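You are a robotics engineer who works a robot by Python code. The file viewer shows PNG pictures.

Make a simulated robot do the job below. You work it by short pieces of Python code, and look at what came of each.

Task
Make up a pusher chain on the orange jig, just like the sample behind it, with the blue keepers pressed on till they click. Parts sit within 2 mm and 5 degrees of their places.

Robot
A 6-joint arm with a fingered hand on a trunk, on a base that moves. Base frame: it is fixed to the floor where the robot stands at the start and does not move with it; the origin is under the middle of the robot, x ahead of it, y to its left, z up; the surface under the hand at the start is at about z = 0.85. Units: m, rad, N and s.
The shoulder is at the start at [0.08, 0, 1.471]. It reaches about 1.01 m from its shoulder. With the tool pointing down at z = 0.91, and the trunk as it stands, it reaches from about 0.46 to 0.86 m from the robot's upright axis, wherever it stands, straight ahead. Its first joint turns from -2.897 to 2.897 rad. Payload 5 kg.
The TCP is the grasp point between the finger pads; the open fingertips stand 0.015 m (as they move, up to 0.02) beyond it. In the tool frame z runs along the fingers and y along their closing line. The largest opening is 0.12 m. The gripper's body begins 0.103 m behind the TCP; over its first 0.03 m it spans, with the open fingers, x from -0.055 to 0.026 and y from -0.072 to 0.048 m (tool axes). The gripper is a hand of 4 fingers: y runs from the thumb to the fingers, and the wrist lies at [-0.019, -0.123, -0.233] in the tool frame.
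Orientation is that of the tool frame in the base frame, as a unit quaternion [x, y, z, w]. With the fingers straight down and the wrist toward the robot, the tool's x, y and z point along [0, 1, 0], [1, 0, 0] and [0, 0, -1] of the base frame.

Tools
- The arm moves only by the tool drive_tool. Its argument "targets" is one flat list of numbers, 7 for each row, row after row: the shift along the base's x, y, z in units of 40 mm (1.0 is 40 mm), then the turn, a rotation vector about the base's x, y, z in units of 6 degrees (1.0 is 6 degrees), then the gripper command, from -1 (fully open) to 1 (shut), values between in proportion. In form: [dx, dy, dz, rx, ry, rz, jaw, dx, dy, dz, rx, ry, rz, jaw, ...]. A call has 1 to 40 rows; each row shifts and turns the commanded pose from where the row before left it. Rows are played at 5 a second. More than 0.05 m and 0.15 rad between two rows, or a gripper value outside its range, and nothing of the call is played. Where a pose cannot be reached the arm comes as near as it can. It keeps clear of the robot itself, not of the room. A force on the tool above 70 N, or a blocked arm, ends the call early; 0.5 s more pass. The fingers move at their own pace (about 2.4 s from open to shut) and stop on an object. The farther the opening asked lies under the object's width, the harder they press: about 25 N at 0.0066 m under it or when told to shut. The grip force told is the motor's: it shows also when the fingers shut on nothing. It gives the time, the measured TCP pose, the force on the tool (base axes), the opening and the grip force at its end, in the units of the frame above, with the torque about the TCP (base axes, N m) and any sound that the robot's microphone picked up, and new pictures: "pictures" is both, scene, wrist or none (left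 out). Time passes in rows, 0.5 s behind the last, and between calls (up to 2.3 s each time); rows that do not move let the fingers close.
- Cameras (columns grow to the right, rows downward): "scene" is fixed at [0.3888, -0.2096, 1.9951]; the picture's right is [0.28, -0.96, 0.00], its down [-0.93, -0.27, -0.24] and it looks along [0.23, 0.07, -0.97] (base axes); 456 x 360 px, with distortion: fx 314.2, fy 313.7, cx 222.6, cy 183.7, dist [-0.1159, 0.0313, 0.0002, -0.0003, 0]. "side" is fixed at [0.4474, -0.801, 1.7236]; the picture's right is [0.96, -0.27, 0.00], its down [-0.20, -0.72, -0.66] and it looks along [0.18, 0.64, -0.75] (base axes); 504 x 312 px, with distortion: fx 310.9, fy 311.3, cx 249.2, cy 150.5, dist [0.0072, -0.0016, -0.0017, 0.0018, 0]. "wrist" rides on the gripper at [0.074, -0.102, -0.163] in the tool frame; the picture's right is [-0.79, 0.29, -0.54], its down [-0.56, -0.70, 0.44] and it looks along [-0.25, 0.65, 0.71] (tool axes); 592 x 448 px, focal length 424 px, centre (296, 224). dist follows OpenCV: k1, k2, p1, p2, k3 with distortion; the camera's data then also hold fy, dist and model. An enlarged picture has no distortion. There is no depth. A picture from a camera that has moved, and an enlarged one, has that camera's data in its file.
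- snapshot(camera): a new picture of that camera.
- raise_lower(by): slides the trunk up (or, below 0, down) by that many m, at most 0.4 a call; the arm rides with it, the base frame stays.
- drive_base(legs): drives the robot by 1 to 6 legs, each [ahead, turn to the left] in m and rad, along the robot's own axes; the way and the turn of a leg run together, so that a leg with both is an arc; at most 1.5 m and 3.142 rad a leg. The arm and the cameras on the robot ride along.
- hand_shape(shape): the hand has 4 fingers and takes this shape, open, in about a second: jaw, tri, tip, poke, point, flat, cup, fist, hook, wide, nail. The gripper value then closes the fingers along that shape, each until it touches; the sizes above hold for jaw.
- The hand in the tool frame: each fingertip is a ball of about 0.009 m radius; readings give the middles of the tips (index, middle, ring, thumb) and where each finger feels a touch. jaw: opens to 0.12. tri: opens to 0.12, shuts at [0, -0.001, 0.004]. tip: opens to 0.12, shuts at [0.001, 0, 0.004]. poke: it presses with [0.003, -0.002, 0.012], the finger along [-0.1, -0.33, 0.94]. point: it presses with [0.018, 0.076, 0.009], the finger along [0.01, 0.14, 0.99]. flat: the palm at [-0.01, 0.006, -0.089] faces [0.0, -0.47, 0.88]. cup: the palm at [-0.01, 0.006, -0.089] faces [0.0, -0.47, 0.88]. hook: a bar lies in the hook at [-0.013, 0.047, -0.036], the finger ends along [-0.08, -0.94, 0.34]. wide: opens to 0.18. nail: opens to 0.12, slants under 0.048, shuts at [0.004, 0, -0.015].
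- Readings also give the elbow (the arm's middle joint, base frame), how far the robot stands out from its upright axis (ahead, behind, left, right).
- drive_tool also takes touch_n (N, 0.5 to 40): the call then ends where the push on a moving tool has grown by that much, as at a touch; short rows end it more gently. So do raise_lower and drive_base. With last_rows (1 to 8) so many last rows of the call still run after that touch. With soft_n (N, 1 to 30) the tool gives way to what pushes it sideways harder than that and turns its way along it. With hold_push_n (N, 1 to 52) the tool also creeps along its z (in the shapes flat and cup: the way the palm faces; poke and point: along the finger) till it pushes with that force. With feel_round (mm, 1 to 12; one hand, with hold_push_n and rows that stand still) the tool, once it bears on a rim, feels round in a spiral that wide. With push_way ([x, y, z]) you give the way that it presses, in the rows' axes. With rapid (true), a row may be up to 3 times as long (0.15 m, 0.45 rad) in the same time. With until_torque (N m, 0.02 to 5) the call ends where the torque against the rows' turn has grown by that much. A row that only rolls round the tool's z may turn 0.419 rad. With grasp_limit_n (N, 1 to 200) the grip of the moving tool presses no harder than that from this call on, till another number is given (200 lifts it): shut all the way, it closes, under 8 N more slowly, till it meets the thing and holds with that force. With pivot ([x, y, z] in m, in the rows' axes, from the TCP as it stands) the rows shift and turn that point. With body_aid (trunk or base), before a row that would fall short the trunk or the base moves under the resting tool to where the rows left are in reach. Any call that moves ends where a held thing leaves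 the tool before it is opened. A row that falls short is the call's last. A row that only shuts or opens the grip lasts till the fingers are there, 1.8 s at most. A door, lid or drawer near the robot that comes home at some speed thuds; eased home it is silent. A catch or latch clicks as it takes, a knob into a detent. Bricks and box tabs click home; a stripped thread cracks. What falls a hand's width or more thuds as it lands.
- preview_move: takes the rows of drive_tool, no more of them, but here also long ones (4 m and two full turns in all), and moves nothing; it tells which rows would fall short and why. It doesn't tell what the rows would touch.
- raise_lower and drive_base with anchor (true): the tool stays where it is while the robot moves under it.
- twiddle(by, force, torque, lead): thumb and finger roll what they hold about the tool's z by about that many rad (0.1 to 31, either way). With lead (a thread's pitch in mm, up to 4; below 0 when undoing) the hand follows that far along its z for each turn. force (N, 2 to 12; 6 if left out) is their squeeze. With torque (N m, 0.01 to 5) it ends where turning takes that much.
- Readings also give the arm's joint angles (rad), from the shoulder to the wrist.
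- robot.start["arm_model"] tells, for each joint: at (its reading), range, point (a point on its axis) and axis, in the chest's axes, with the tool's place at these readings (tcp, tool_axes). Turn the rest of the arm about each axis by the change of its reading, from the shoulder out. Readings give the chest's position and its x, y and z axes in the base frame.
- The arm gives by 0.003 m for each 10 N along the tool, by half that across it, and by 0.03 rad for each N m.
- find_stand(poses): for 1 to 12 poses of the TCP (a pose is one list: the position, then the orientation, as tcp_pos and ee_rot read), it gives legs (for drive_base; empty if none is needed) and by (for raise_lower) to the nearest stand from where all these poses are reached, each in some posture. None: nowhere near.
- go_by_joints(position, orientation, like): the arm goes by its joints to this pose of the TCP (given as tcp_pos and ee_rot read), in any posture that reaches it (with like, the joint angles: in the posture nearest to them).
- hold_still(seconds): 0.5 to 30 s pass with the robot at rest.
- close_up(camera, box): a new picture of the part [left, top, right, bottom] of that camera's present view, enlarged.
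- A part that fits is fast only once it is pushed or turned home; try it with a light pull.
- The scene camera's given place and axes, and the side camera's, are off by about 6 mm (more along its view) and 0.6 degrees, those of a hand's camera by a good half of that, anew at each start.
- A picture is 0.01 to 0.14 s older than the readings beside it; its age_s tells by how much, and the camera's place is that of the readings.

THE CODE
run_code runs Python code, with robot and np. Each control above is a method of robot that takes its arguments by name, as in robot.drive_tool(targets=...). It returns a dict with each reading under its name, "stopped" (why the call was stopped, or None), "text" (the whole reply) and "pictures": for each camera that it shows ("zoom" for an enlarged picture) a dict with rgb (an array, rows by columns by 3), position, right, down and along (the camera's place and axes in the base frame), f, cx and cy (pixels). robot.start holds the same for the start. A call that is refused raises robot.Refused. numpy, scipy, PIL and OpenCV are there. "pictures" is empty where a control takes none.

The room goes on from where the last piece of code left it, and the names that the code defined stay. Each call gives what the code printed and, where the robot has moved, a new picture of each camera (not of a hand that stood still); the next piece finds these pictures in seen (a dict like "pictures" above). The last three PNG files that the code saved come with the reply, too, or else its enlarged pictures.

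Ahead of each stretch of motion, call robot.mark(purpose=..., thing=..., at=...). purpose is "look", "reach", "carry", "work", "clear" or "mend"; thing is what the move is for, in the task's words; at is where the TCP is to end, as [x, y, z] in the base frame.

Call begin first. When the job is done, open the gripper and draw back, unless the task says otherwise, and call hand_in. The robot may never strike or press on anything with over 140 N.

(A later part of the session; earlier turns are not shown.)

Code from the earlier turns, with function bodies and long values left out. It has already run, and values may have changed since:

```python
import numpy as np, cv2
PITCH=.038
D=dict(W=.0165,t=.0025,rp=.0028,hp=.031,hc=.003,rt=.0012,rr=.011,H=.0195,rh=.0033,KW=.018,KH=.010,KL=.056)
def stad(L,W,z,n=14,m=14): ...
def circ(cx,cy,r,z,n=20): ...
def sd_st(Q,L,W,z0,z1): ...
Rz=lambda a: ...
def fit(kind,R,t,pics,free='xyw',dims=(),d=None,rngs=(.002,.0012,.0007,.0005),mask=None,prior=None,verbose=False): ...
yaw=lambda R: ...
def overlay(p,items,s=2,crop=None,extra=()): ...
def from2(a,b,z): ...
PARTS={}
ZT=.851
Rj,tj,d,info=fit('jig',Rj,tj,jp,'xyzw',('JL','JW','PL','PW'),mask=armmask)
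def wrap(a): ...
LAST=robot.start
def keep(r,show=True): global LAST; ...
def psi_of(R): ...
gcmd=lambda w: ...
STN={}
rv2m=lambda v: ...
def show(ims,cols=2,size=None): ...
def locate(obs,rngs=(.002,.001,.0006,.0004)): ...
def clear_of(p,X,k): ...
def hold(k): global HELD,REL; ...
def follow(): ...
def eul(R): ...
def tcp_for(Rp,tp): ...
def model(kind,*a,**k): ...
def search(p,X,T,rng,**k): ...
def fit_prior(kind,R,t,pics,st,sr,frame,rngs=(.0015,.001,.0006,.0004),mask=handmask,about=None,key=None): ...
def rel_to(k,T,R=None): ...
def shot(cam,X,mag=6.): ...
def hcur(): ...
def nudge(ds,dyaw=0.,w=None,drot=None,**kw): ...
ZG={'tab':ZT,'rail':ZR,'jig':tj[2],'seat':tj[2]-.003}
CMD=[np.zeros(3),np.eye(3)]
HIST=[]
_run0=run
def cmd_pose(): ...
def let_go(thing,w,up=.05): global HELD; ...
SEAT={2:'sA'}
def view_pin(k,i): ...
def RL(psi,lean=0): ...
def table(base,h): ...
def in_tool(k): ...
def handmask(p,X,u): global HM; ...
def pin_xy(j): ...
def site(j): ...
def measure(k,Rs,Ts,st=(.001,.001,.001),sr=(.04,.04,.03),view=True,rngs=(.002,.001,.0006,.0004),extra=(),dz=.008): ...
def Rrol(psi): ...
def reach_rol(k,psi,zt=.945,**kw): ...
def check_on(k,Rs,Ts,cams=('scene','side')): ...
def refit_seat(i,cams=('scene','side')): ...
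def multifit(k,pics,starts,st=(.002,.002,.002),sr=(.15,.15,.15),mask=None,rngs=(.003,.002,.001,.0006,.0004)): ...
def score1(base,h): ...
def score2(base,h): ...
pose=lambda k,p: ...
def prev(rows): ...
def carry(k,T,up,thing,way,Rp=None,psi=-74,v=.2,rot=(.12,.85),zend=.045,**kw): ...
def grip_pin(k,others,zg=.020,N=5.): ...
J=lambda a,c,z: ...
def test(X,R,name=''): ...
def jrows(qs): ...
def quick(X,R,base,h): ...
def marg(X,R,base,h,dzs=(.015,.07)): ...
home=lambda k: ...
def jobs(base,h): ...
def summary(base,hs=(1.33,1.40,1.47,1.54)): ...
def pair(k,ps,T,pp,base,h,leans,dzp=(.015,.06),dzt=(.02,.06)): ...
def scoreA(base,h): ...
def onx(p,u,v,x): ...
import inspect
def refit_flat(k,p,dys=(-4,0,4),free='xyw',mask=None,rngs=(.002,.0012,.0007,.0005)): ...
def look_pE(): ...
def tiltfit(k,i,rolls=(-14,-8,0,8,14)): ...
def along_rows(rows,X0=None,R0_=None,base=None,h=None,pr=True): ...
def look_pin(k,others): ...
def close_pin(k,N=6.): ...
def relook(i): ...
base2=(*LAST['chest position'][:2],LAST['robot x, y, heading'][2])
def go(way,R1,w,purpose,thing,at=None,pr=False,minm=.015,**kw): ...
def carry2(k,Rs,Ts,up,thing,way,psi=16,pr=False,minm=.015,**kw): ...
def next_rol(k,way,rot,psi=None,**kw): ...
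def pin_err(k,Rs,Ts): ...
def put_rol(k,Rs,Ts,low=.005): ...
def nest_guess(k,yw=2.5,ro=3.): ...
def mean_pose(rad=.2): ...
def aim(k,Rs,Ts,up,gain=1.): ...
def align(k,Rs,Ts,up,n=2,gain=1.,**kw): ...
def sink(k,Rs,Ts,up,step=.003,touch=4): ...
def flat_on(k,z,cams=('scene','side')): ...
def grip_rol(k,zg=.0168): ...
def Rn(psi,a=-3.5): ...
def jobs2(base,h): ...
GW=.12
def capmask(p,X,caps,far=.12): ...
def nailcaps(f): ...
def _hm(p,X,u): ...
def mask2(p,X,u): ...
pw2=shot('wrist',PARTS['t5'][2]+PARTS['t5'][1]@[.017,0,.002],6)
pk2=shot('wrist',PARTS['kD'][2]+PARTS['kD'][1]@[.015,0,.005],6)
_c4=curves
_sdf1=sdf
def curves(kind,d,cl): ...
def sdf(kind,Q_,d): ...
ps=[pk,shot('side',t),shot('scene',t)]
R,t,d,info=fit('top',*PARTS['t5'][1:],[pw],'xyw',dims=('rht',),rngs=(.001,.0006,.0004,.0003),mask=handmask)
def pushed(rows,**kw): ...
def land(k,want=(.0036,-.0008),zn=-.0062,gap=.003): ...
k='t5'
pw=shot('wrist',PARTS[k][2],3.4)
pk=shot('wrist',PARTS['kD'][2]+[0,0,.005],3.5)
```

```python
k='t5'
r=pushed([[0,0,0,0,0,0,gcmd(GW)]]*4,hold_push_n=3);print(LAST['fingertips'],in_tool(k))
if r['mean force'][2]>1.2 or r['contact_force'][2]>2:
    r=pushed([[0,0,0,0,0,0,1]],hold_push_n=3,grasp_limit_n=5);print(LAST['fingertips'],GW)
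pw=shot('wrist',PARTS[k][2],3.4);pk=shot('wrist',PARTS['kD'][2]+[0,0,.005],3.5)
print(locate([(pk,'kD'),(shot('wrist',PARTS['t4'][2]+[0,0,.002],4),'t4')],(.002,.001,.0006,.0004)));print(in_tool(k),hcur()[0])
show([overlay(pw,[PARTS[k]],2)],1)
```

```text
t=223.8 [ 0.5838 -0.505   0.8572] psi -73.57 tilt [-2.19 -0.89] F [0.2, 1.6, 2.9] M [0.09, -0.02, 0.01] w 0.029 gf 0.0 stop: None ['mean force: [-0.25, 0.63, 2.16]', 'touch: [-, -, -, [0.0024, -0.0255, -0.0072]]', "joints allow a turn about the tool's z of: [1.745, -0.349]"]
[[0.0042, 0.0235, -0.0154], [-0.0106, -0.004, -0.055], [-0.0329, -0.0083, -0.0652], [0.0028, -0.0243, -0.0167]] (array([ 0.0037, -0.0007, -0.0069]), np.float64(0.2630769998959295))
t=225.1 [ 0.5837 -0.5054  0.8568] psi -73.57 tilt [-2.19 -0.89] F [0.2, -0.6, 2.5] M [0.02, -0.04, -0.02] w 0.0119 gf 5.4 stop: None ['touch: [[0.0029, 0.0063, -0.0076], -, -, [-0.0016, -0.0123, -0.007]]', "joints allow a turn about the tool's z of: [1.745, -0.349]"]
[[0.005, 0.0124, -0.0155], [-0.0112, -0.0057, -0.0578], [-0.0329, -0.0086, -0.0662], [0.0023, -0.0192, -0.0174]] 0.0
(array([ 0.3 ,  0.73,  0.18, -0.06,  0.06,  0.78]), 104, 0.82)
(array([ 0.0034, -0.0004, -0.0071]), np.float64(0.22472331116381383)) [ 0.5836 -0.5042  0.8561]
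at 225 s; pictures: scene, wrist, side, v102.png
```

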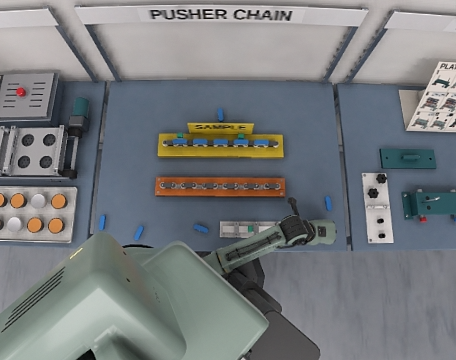

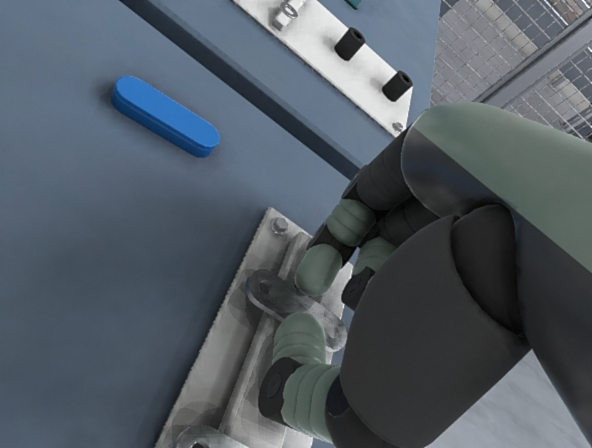

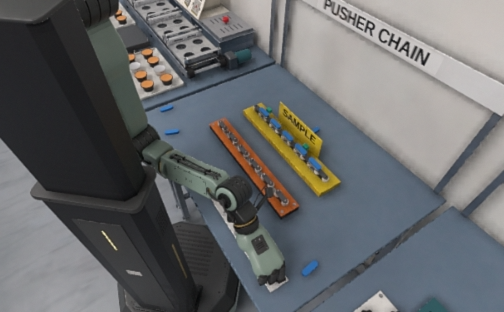

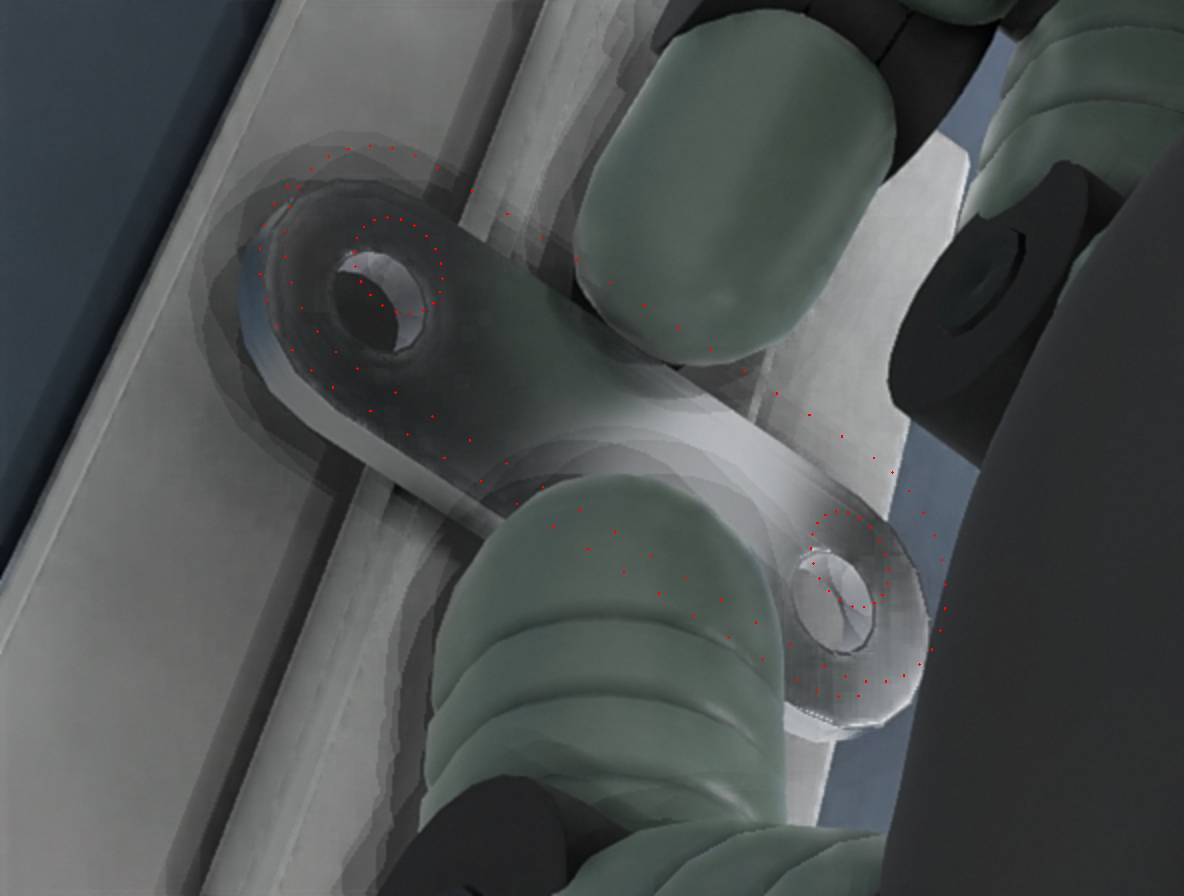

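```python
def nail_fit(k,z=-.0071,view=True):
    X,Rh=hcur();f=np.array(LAST['fingertips']);kind,R,t=PARTS[k];l=Rh.T@(t-X);l[1]=(f[0,1]+f[3,1])/2+.0003;PARTS[k][2]=X+Rh@l;hold(k)
    p=shot('wrist',PARTS[k][2]+[0,0,.003],3.4)
    multifit(k,[p],[(0,0,0),(0,0,3),(0,0,-3),(0,5,0),(0,-5,0)],st=(.001,.001,.0007),sr=(.05,.05,.05),mask=handmask,rngs=(.0015,.001,.0006,.0004));print(eul(PARTS[k][1]),in_tool(k))
    return overlay(p,[PARTS[k]],1.5)
k='t5';im=nail_fit(k)
flat_on('rF',tj[2]);flat_on('rE',tj[2])
for i in range(5): refit_seat(i,('scene',))
def site_top(i):
    ks=['rA','rB','rD','rC','rE','rF'];a=PARTS[ks[i]];b=PARTS[ks[i+1]]
    hole=lambda P_,s:P_[2]+P_[1][:,0]*np.sign(P_[1][:,0]@Rj[:,0])*s*PITCH/2
    A=.6*hole(a,1)+.4*pin_xy(2*i+1);B=.6*hole(b,-1)+.4*pin_xy(2*i+2);R,t=from2(A,B,tj[2]+.019);return R,t,np.linalg.norm(A-B)
for i in range(5):
    Rs,Ts,dist=site_top(i);print(i,round(dist*1e3,2),np.round((Ts-tj)@Rj*1e3,2),round(yaw(Rs)-yaw(Rj),2))
show([im],1)
```

```text
[82, 82, 82, 83, 83] 0.94 [88]
[-1.61 -0.71] (array([ 0.0039, -0.0038, -0.0074]), np.float64(-0.0017812551395763876))
rF [135, 140] 0.95 [190.15   0.25   0.  ] -0.88
rE [123, 113] 0.96 [113.69  -0.41   0.  ] 0.09
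sC [30] 0.76 off mm (along, across, up) [ 0.53 -0.46 -3.07] yaw 0.03 roll/pitch [0. 0.]
sB [28] 0.81 off mm (along, across, up) [ 0.6  -0.39 -3.07] yaw -2.00 roll/pitch [0. 0.]
sA [22] 0.96 off mm (along, across, up) [-0.87 -0.58 -3.07] yaw 0.12 roll/pitch [0. 0.]
sE [25] 0.89 off mm (along, across, up) [-0.78 -0.57 -3.07] yaw 0.93 roll/pitch [0. 0.]
sD [26] 0.72 off mm (along, across, up) [-0.06 -0.58 -3.07] yaw 0.81 roll/pitch [0. 0.]
0 37.86 [-151.91   -0.46   19.  ] 0.43
1 37.99 [-75.96  -0.15  19.  ] -1.31
2 38.07 [-0.51 -0.5  19.  ] 0.02
3 37.95 [75.53 -0.52 19.  ] 0.46
4 38.28 [151.93  -0.18  19.  ] 1.15
at 225 s; pictures: v103.png
```

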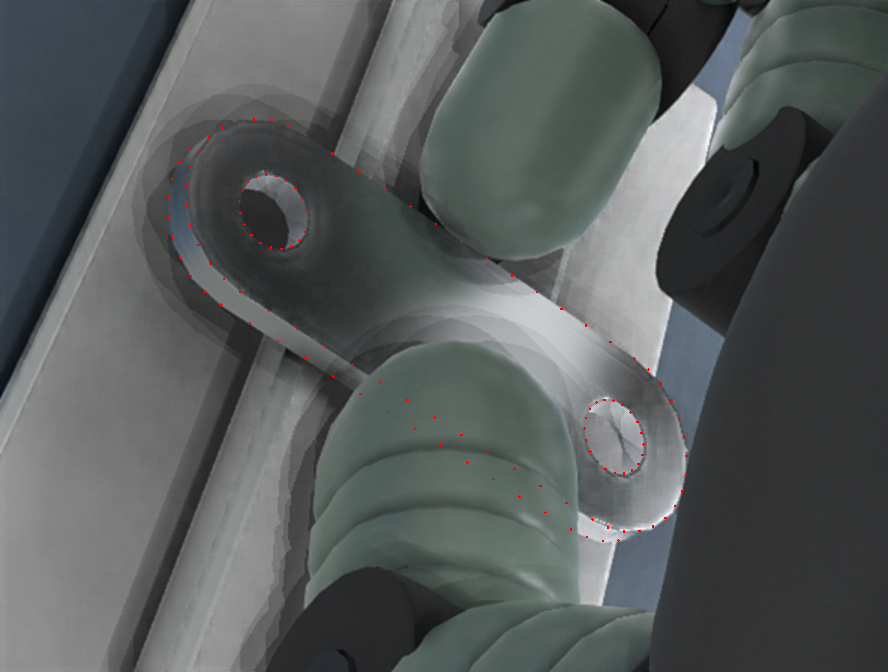

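```python
k='t5';Rs,Ts,dist=site_top(2)
r=carry2(k,Rs,Ts,.0155,'top plate',lambda a,b:[a+[0,0,.07],b+[0,0,.022]],rot=(.15,.85),blend=.035,acc=.2,pr=False)
def measure_top(k,Rs,Ts,i,st=(.001,.001,.001),sr=(.04,.04,.03),view=True,rngs=(.002,.001,.0006,.0004),side=True):
    hcur();follow();t=PARTS[k][2];Tj=np.r_[Ts[:2],tj[2]];ks=['rA','rB','rD','rC','rE','rF']
    b=shot('wrist',t+[0,0,.002],3.0);s_=shot('side',t)
    ps=[(shot('wrist',Tj-Rj[:,0]*.045,2.4),'jig'),(shot('wrist',Tj+Rj[:,0]*.05-Rj[:,1]*.03,3),'jig'),(shot('wrist',PARTS[ks[i]][2]+[0,0,.012],3.4),ks[i])]
    r=locate(ps,(.003,.0015,.0008,.0005));follow();X,Rh=hcur()
    R,t,info=fit_prior(*PARTS[k],[b,s_] if side else [b],st,sr,Rh,about=X,mask=mask2,rngs=rngs,key=k)
    if R[:,0]@Rs[:,0]<0 and PARTS[k][0]!='dog': R=R@Rz(np.pi)
    PARTS[k][1:]=R,t;hold(k);print('hand',r,'part',info);print(k,rel_to(k,Ts,Rs),np.round(in_tool(k)[0]*1e3,1))
    tips=[Ts+Rs[:,0]*s*PITCH/2+[0,0,.010] for s in(-1,1)]
    if view: show([overlay(b,[PARTS[k]],1.5,extra=tips),overlay(s_,[PARTS[k]],5,(t+[0,0,.003],.048),extra=tips)])
    return b,s_,ps
if not r['stopped']: b,s_,ps=measure_top(k,Rs,Ts,2);print(pin_err(k,Rs,Ts))
```

```text
margin 0.13
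21 rows; every row is in reach
t=229.8 [ 0.6402 -0.1279  0.9006] psi 16.42 tilt [-0.55 -0.73] F [-0.3, 0.0, -0.6] M [-0.03, -0.03, 0.03] w 0.0093 gf 5.4 stop: None ['touch: [[0.0004, 0.0055, -0.0071], -, -, [-0.0016, -0.0106, -0.0066]]', "joints allow a turn about the tool's z of: [1.745, -1.222]"]
hand (array([ 1.33,  1.43,  0.74, -0.15,  0.83,  0.11]), 180, 0.94) part {'dt': array([-0.32,  0.69,  0.74]), 'dr': array([ 2.15, -3.44, -0.3 ]), 'n': [57, 47], 'inl': 0.65}
t5 off mm (along, across, up) [-2.17  1.17 15.17] yaw 0.22 roll/pitch [-2.41 -3.66] [ 4.  -2.9 -6.5]
[[-2.1358  1.0979 13.9545]
 [-2.2138  1.2446 16.3832]]
at 230 s; pictures: scene, wrist, side, v104.png
```

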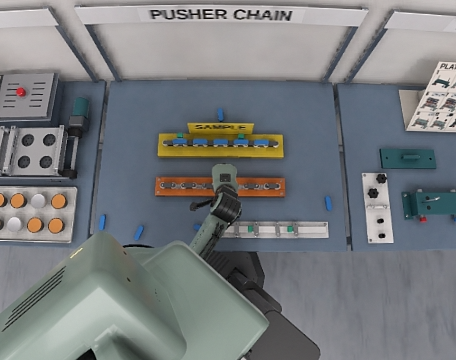

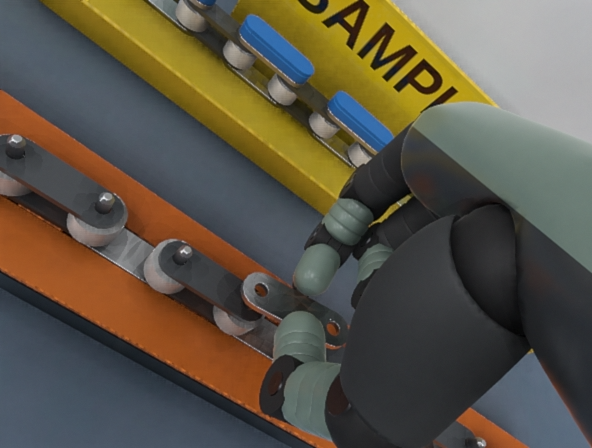

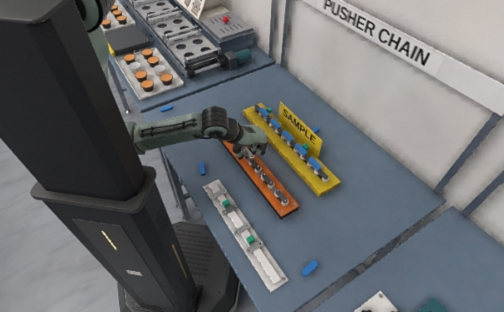

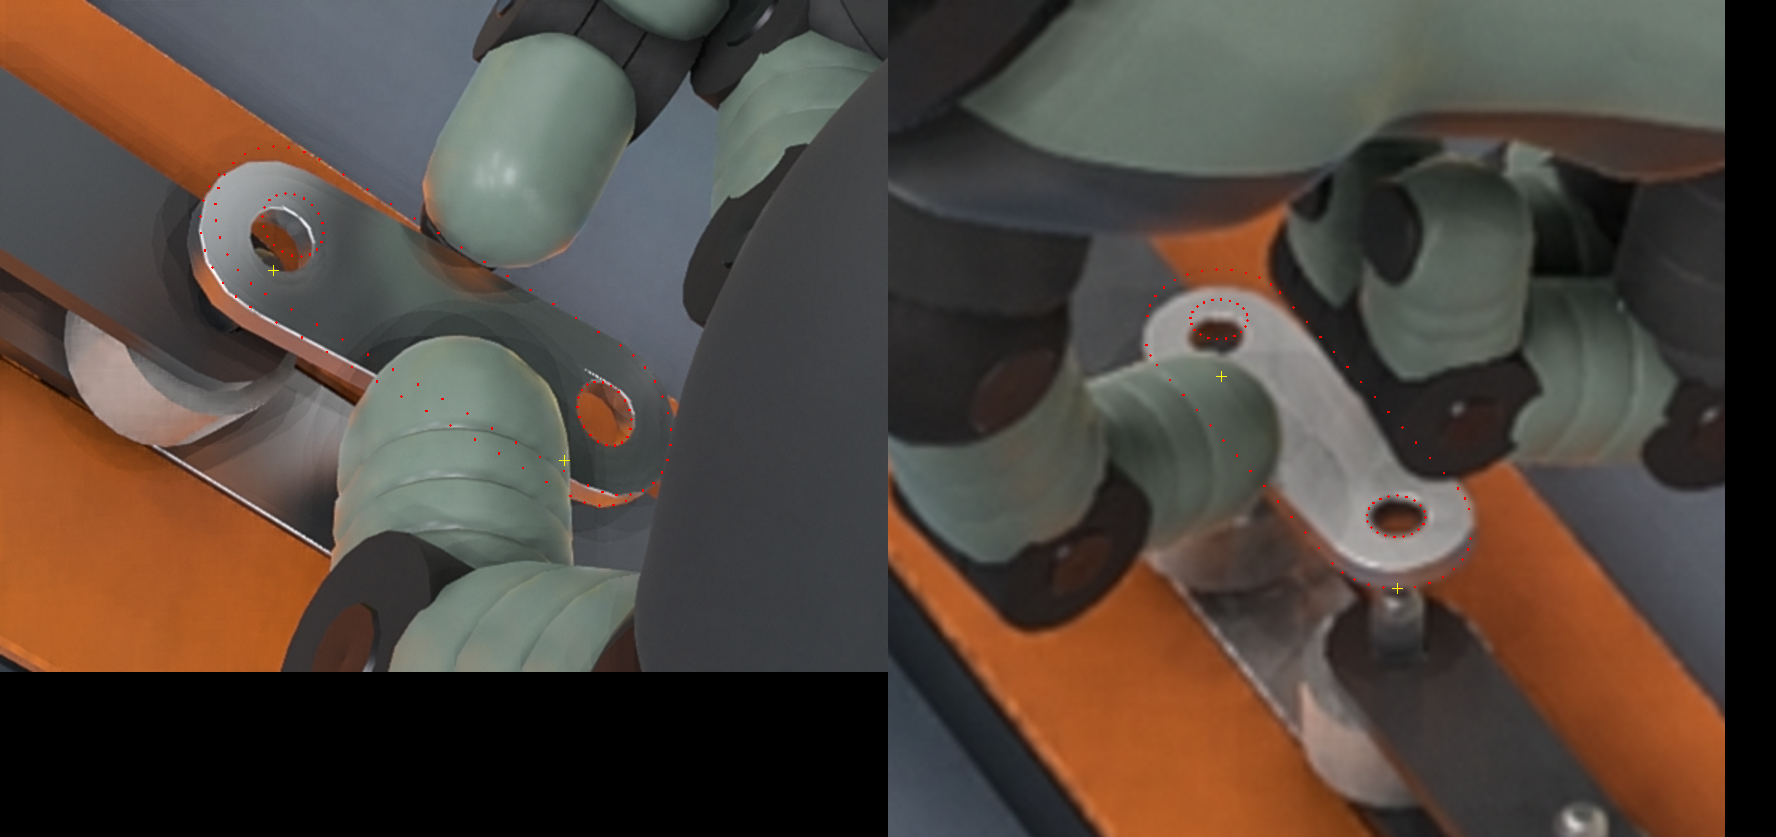

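```python
k='t5';b=shot('wrist',PARTS[k][2]+[0,0,.002],3.0);s_=shot('side',PARTS[k][2])
multifit(k,[b,s_],[(0,0,0),(0,-4,0),(0,-8,0),(0,-4,2),(3,-4,0),(-3,-4,0),(0,-12,0)],st=(.0015,.0015,.0015),sr=(.1,.1,.07),rngs=(.002,.001,.0006,.0004))
b,s_,ps=measure_top(k,Rs,Ts,2);print(pin_err(k,Rs,Ts))
```

```text
[131, 130, 130, 130, 130, 130, 93] 0.82 [90, 70]
hand (array([ 1.32,  1.43,  0.76, -0.17,  0.85,  0.15]), 179, 0.95) part {'dt': array([-0.03,  0.03,  0.02]), 'dr': array([-0.12, -0.07,  0.02]), 'n': [90, 71], 'inl': 0.83}
t5 off mm (along, across, up) [-1.89  0.96 14.11] yaw 1.31 roll/pitch [ 0.27 -7.35] [ 3.7 -3.1 -5.4]
[[-1.7326  0.5294 11.6733]
 [-2.055   1.3891 16.5375]]
at 230 s; pictures: v105.png
```

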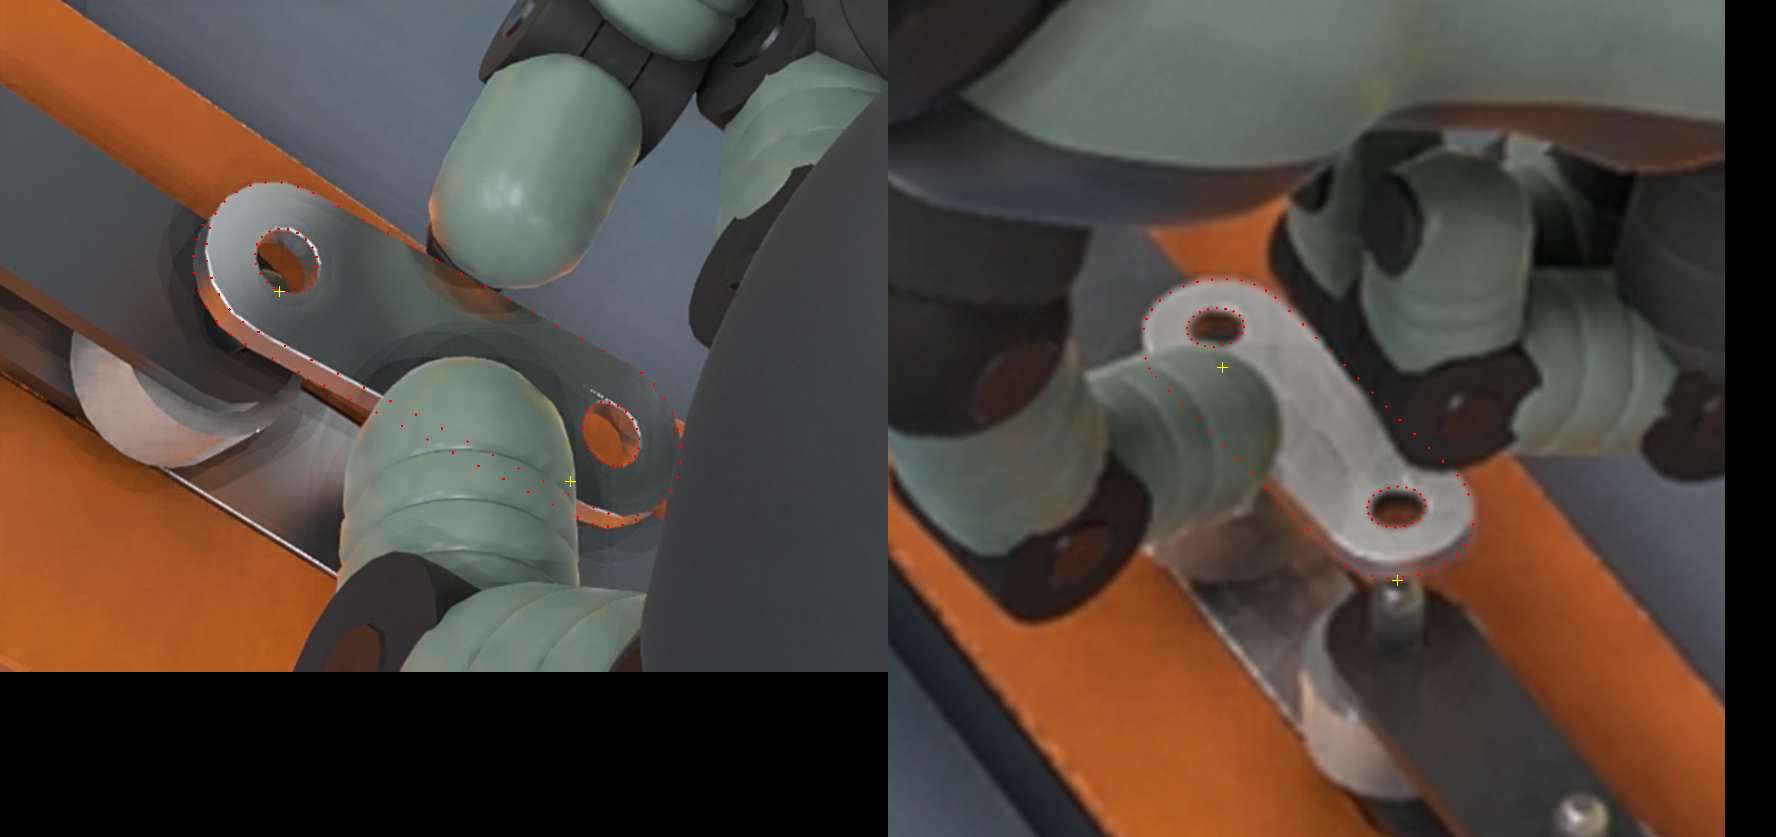

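```python
s2=shot('side',Ts+Rs[:,0]*.04);w2=shot('wrist',Ts-Rs[:,0]*.06+[0,0,.005],4)
show([overlay(s2,[PARTS['sA'],PARTS['sE'],PARTS['rC']],6,(Ts+Rs[:,0]*.04,.04)),overlay(w2,[PARTS['sB'],PARTS['rD']],1.6)])
```

```text
at 230 s; pictures: v106.png
```

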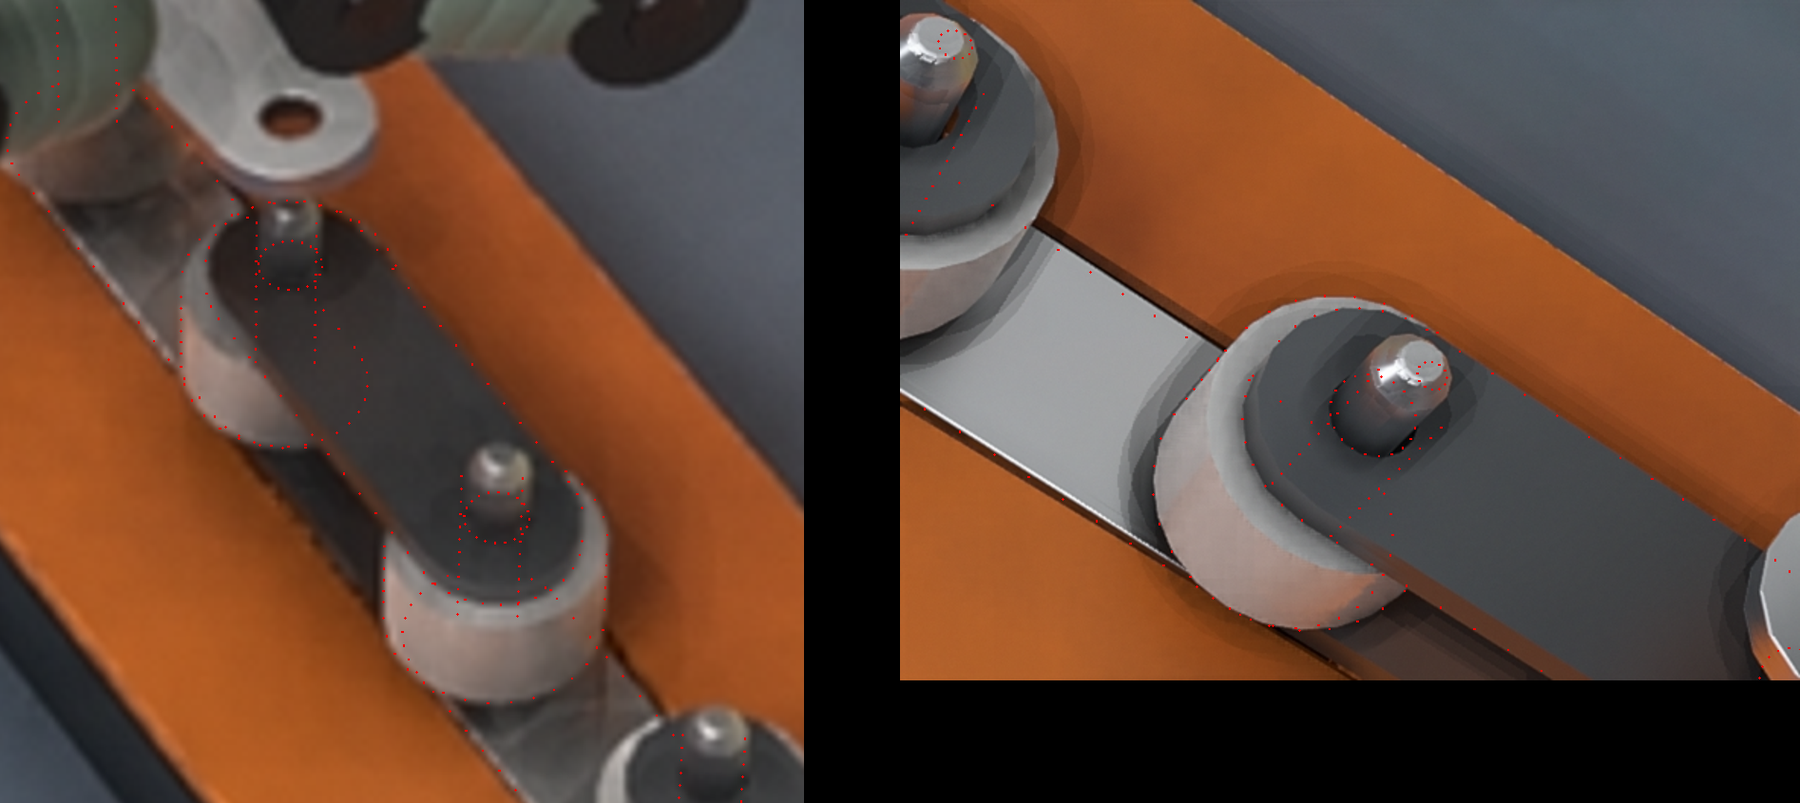

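```python
def site_top(i,z=.019):
    ks=['rA','rB','rD','rC','rE','rF'];a=PARTS[ks[i]];b=PARTS[ks[i+1]]
    hole=lambda P_,s:P_[2]+P_[1][:,0]*np.sign(P_[1][:,0]@Rj[:,0])*s*PITCH/2
    A=hole(a,1);B=hole(b,-1);R,t=from2(A,B,tj[2]+z);return R,t,np.linalg.norm(A-B)
for i in range(5):
    R_,T_,_d=site_top(i);PARTS[SEAT[i]][1:]=R_,np.r_[T_[:2],ZG['seat']]
k='t5';Rs,Ts,dist=site_top(2)
align(k,Rs,Ts,.0132);b,s_,ps=measure_top(k,Rs,Ts,2);print(pin_err(k,Rs,Ts),aim(k,Rs,Ts,.0132))
```

```text
t=230.6 [ 0.6397 -0.1283  0.9012] psi 15.07 tilt [6.56 1.77] F [-0.8, -0.5, -1.4] M [0.0, 0.01, 0.0] w 0.0093 gf 4.9 stop: None ['touch: [[0.0001, 0.0059, -0.0071], -, -, [-0.0015, -0.0111, -0.0068]]', "joints allow a turn about the tool's z of: [1.745, -1.047]"]
hand (array([ 0.38,  0.62,  0.22, -0.95,  0.61,  1.58]), 183, 0.91) part {'dt': array([-0.46,  0.37,  0.51]), 'dr': array([-0.28, -1.31,  0.58]), 'n': [93, 35], 'inl': 0.81}
t5 off mm (along, across, up) [-0.58  0.47 13.83] yaw -0.45 roll/pitch [ 0.16 -1.23] [ 3.4 -2.7 -4.8]
[[-0.5768  0.6169 13.4195]
 [-0.5867  0.3213 14.2382]] (array([-0.0004,  0.0002,  0.0004]), array([0.021 , 0.0093, 0.0102]))
at 231 s; pictures: scene, wrist, side, v107.png
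```

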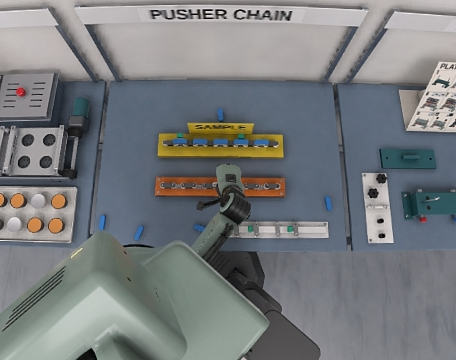

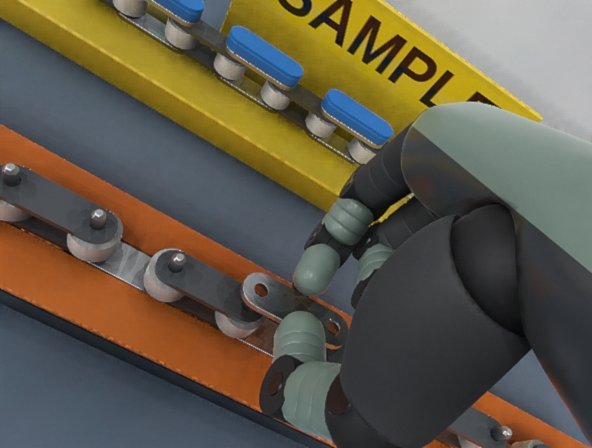

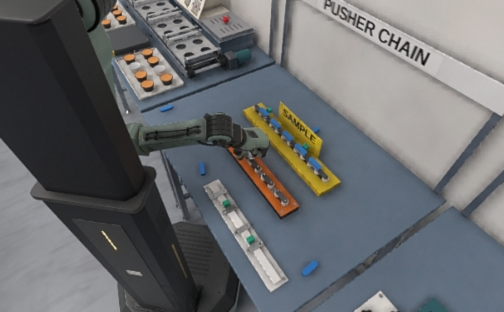

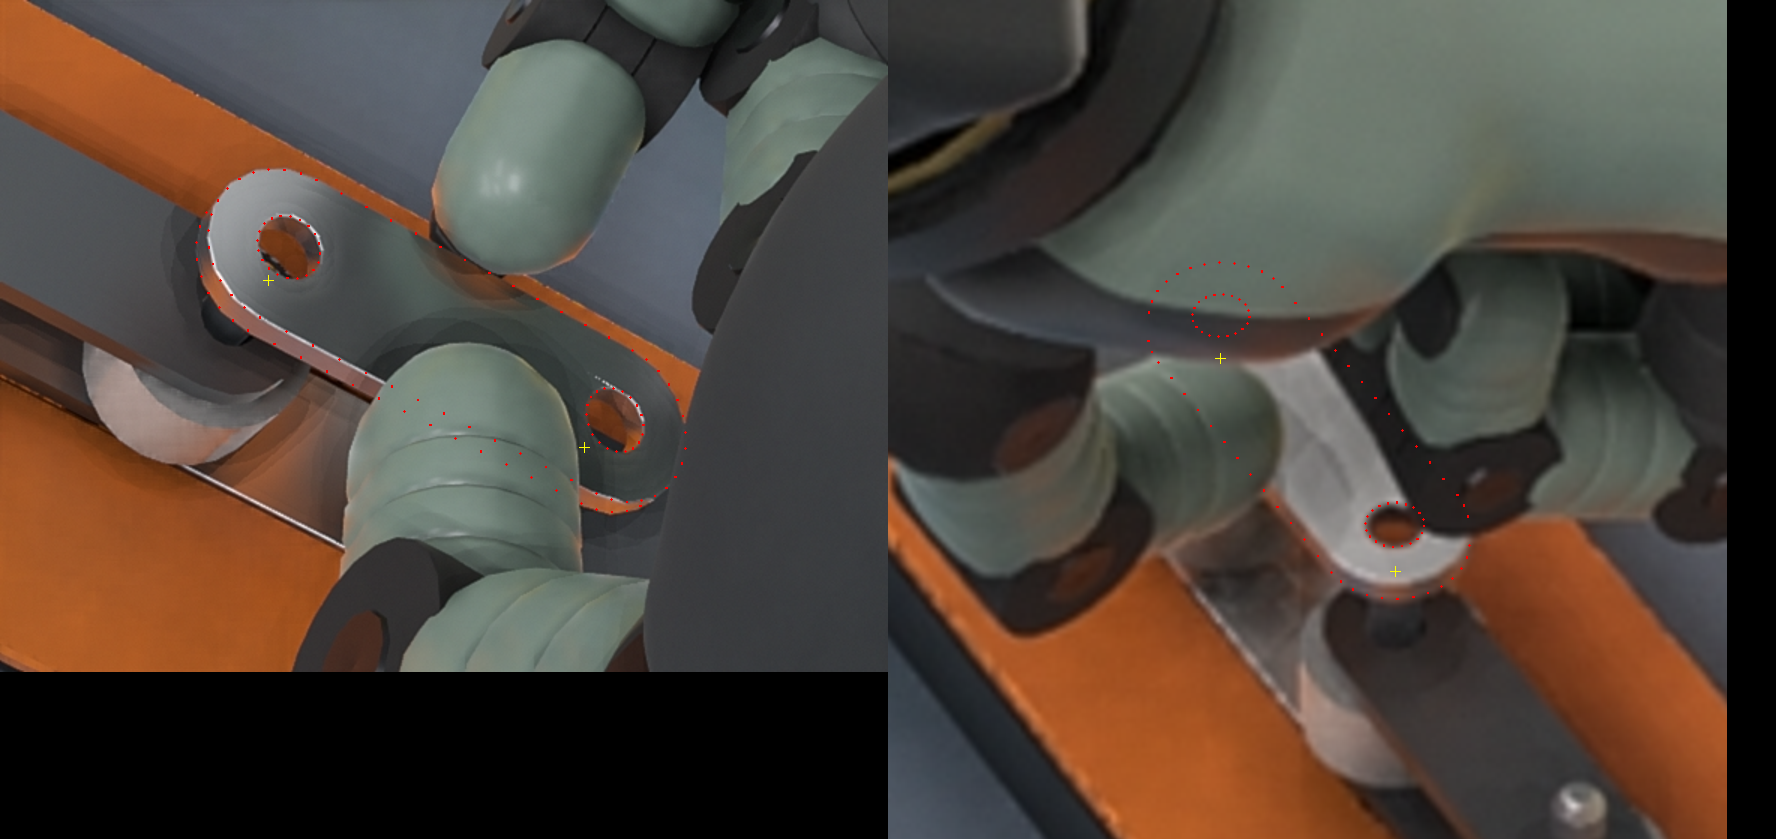

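```python
k='t5';r=sink(k,Rs,Ts,.0015,step=.0025,touch=3);b,s_,ps=measure_top(k,Rs,Ts,2);print(pin_err(k,Rs,Ts))
```

```text
lateral [ -0.28  -0.38 -11.3 ]
t=232.1 [ 0.6399 -0.1287  0.8893] psi 15.64 tilt [7.33 2.07] F [0.0, 0.0, -0.1] M [0.0, 0.01, -0.03] w 0.0093 gf 5.0 stop: None ['touch: [[0.0, 0.0059, -0.0071], -, -, [-0.0019, -0.0112, -0.0065]]', "joints allow a turn about the tool's z of: [1.745, -1.047]"]
hand (array([ 1.06,  1.01,  0.2 , -0.44,  0.59,  0.2 ]), 163, 0.93) part {'dt': array([ 0.36, -0.33, -0.61]), 'dr': array([-0.61,  0.07, -0.63]), 'n': [71, 23], 'inl': 0.86}
t5 off mm (along, across, up) [-0.51  0.13  2.67] yaw 0.54 roll/pitch [ 0.82 -0.22] [ 3.8 -3.1 -5.4]
[[-0.5085 -0.0475  2.5982]
 [-0.5105  0.3129  2.7422]]
at 232 s; pictures: scene, wrist, side, v108.png
```

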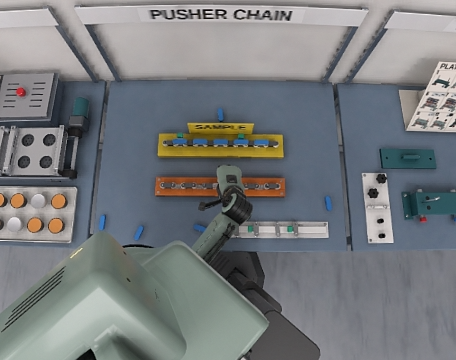

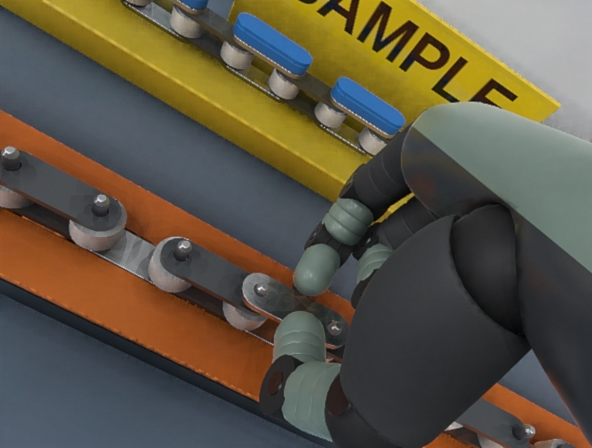

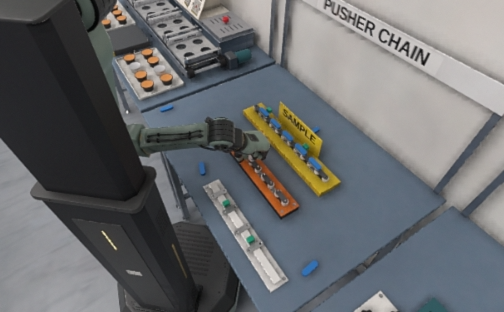

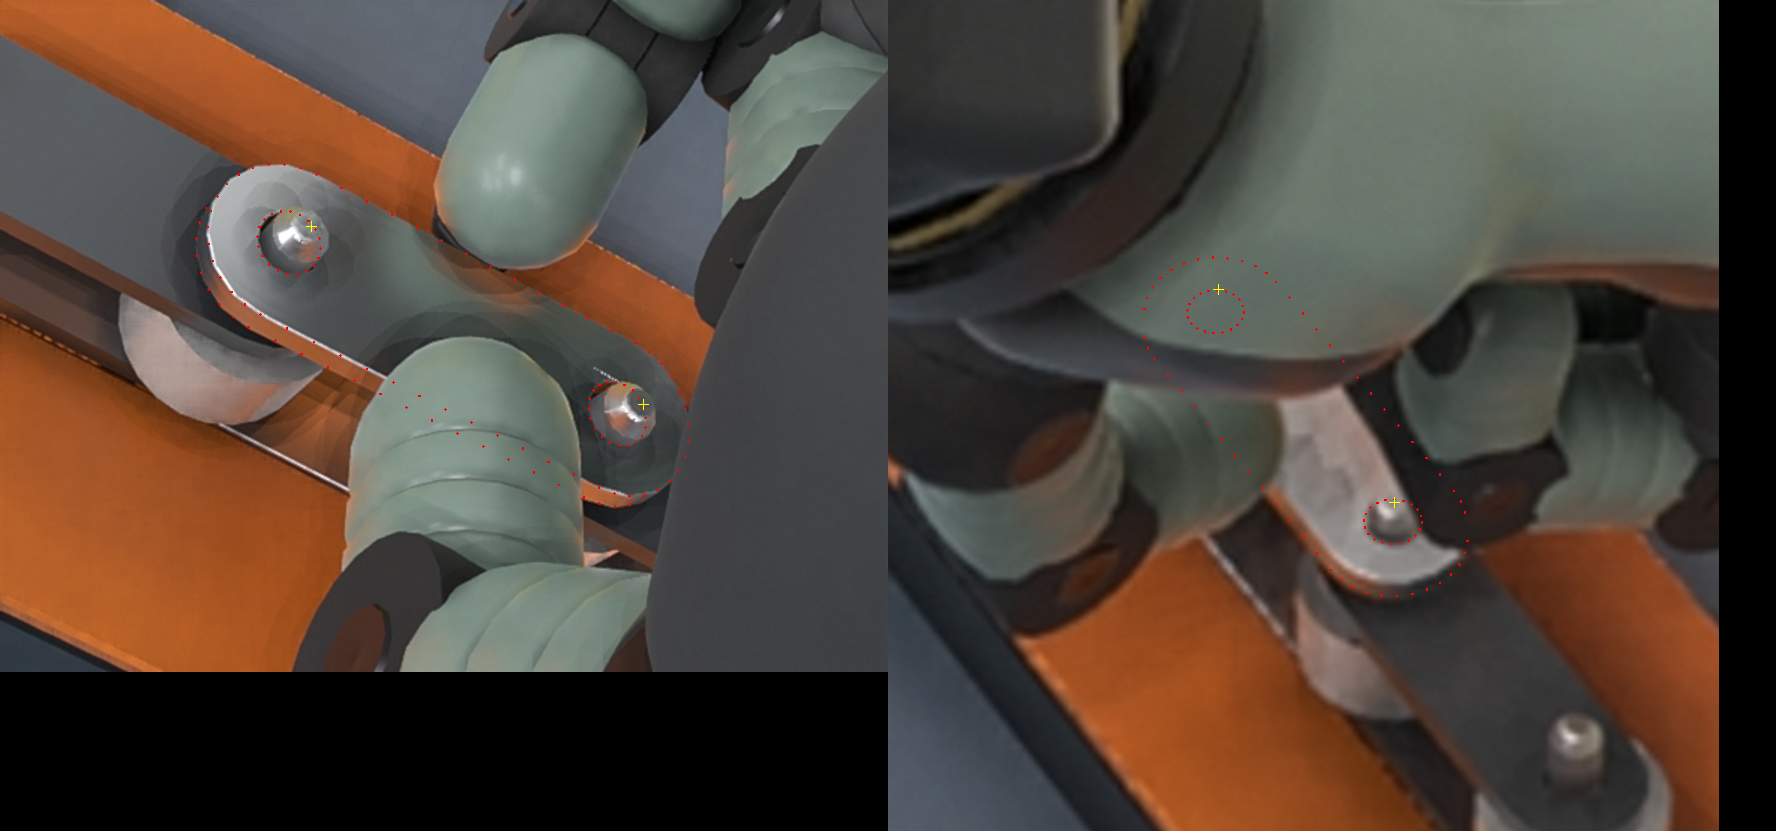

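```python
let_go('top plate',.028)
PARTS['t5'][1:]=Rs.copy(),Ts.copy();TOP={2:'t5'}
k='kE';refit_flat(k,[shot('scene',PARTS[k][2]),shot('side',PARTS[k][2])],dys=(0,),mask=lambda p,X,u:np.ones(len(X),bool))
_,R,t=PARTS[k];Rg=Rn(wrap(yaw(R)+90),-1.5);G=t+[0,0,.020]-Rg@[.002,-.001,-.0068];X0,_=cmd_pose();print(G,psi_of(Rg))
go([X0+[0,0,.04],J(-.004,.17,.99),np.r_[G[:2],.985],np.r_[G[:2],.945]],Rg,.028,'reach','keeper',at=G-[0,0,.02],rot=(.12,.8),blend=.035,vend=None)
r=keep(robot.raise_lower(by=-.04));CMD[0]=CMD[0]+[0,0,-.04];HIST.append((LAST['clock'],CMD[0].copy(),CMD[1].copy(),None));print(LAST['chest position'])
go([G],Rg,None,'reach','keeper',at=G-[0,0,.02],minm=0)
pw=shot('wrist',t+[0,0,.005],3.2);print(locate([(pw,k)],(.004,.002,.001,.0006,.0004)));refit_flat(k,[pw],dys=(-2,0,2));print(in_tool(k))
X,Rh=hcur();s_=shot('side',X+[0,0,.08],3)
show([overlay(pw,[PARTS[k]],1.4),overlay(s_,[],2)]+check_on('t5',Rs,Ts,('scene',)),3)
```

```text
t=233.4 [ 0.6398 -0.1287  0.8893] psi 15.64 tilt [7.33 2.07] F [0.4, 0.1, 1.1] M [0.01, 0.02, -0.02] w 0.0275 gf 0.1 stop: None ['mean force: [0.08, -0.15, -0.03]', "joints allow a turn about the tool's z of: [1.745, -1.047]"]
scores [35] moved [0.9  0.14 0.  ] 0.9
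[ 0.9236 -0.0301  0.8637] 88.60370503724869
margin 0.13
16 rows; every row is in reach
t=237.0 [ 0.9238 -0.0292  0.9446] psi 88.63 tilt [ 1.37 -0.13] F [-0.4, 0.4, 0.4] M [-0.01, -0.01, 0.0] w 0.0273 gf 0.1 stop: None ["joints allow a turn about the tool's z of: [3.491, -0.349]"]
t=238.2 [ 0.924  -0.0315  0.9055] psi 88.51 tilt [ 1.37 -0.13] F [0.1, 1.0, 0.6] M [-0.04, 0.04, 0.01] w 0.0273 gf 0.0 stop: None []
[0.2667, -0.1861, 1.4297]
margin 0.34
4 rows; every row is in reach
t=239.4 [ 0.9246 -0.0318  0.8637] psi 88.51 tilt [ 1.37 -0.13] F [0.8, -0.7, 1.1] M [0.04, -0.02, 0.01] w 0.0273 gf 0.1 stop: None ["joints allow a turn about the tool's z of: [3.316, -0.175]"]
(array([-0.8 ,  0.7 , -0.02,  0.06, -0.02,  0.14]), 20, 0.79)
scores [13, 13, 13, 13, 13] moved [ 0.53 -0.7   0.  ] 0.67
(array([ 0.0015, -0.0015,  0.013 ]), np.float64(0.6624647470850391))
t5 0.67 off mm (along, across, up) [-0.62 -0.22 -0.58] yaw -0.22 roll/pitch [0.08 0.03]
at 239 s; pictures: scene, wrist, side, v109.png
```

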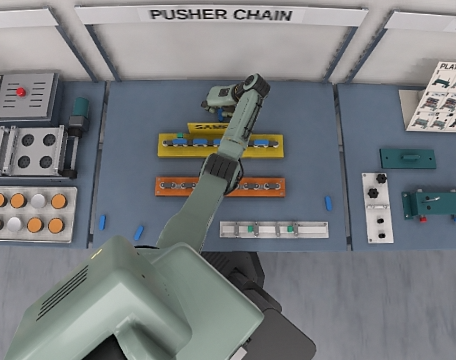

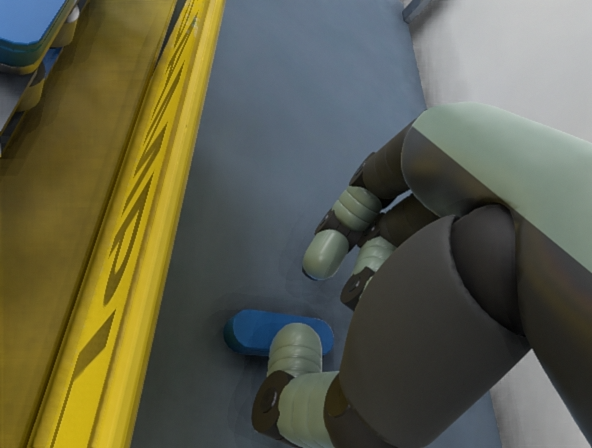

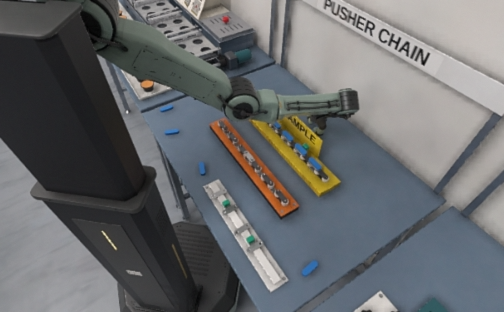

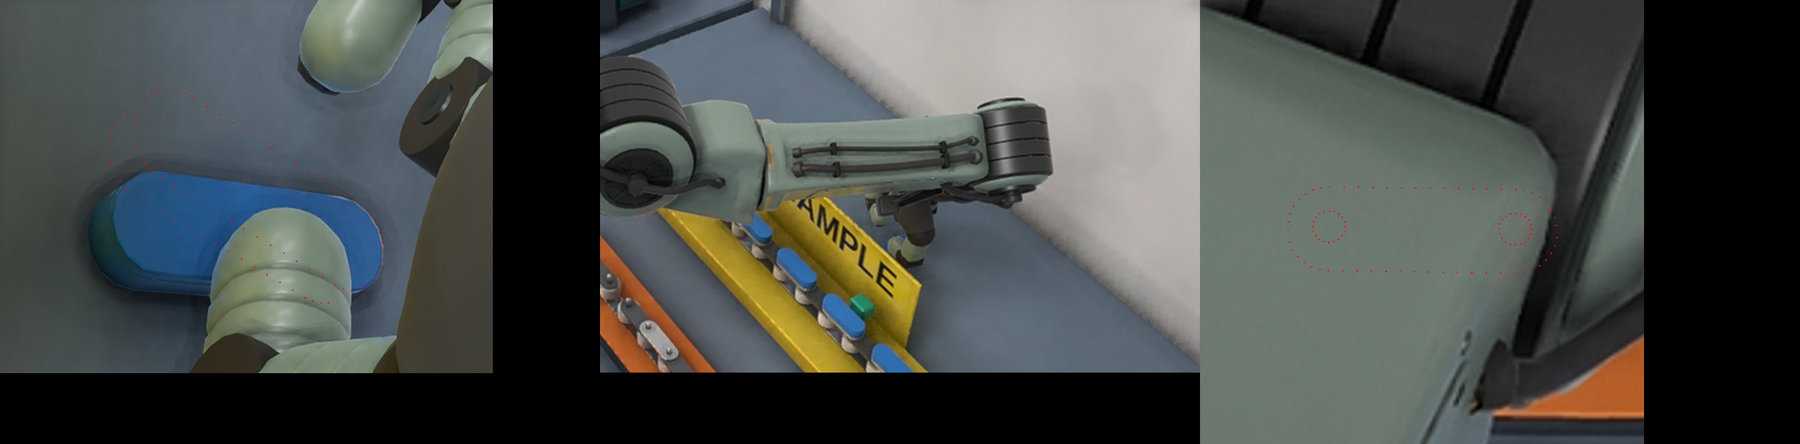

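```python
k='kE';PARTS['t5'][1:]=Rs.copy(),Ts.copy();STN[LAST['clock']]=np.zeros(6)
pw=shot('wrist',PARTS[k][2]+[0,0,.005],3.0)
_,R0_,t0=PARTS[k];best=[]
for dy in (15,20,25,30,35):
    R1=Rz(np.radians(dy))@R0_;piv=t0+R0_@[.019,0,0]
    R,t,d,info=fit('keep',R1,piv-R1@[.019,0,0],[pw],'xyw',rngs=(.003,.002,.0012,.0007,.0005),mask=handmask);best.append((info['inl']*np.sum(info['n']),R,t));print(dy,round(best[-1][0]),t,yaw(R))
_,R,t=max(best,key=lambda a:a[0]);PARTS[k][1:]=R,t
print(LAST['joint angles'],LAST['elbow'])
for p in (wrap(yaw(R)+90),wrap(yaw(R)-90)):
    Rg=Rn(p,-1.5);G=t-Rg@[.002,-.001,-.0068];print(p,[round(quick(G+[0,0,dz],Rg,base2,1.43)[0],2) for dz in(0,.06,.13)]);test(G,Rg,'%d'%p);test(G+[0,0,.02],Rg,'%d'%p)
show([overlay(pw,[PARTS[k]],1.5)],1)
```

```text
15 16 [ 0.9237 -0.0383  0.8505] 17.00650945669674
20 43 [ 0.9239 -0.0405  0.8505] 23.46989666395068
25 43 [ 0.9239 -0.0405  0.8505] 23.46991255191153
30 43 [ 0.9239 -0.0405  0.8505] 23.469912472910288
35 16 [ 0.925  -0.0416  0.8505] 27.86933698068965
[1.215, 0.752, 0.0, 0.737, 0.67, -1.534, -1.662] [0.6047, -0.1362, 1.1585]
113.46989666395069 [np.float64(-0.5), np.float64(-0.25), np.float64(0.11)]
113 [ 1.19  1.    0.21  0.59 -1.48 -2.16] would fall short: row 1 (row 1: the arm is stretched; short by 0.012 m and 0.244 rad; the last pose is in reach with the trunk moved by -0.1 m; with body_aid the robot looks for a place from which the rows are in reach)
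113 [ 1.19  1.02  0.21  0.59 -1.52 -2.14] would fall short: row 1 (row 1: the arm is stretched; short by 0.003 m and 0.192 rad; the last pose is in reach with the trunk moved by -0.05 m; with body_aid the robot looks for a place from which the rows are in reach)
-66.53010333604932 [np.float64(0.3), np.float64(0.3), np.float64(0.18)]
-66 [ 0.82  0.54  1.07 -0.67 -1.54  1.48] every row is in reach
-66 [ 0.82  0.53  1.14 -0.67 -1.59  1.44] every row is in reach
at 239 s; pictures: scene, wrist, side, v110.png
```

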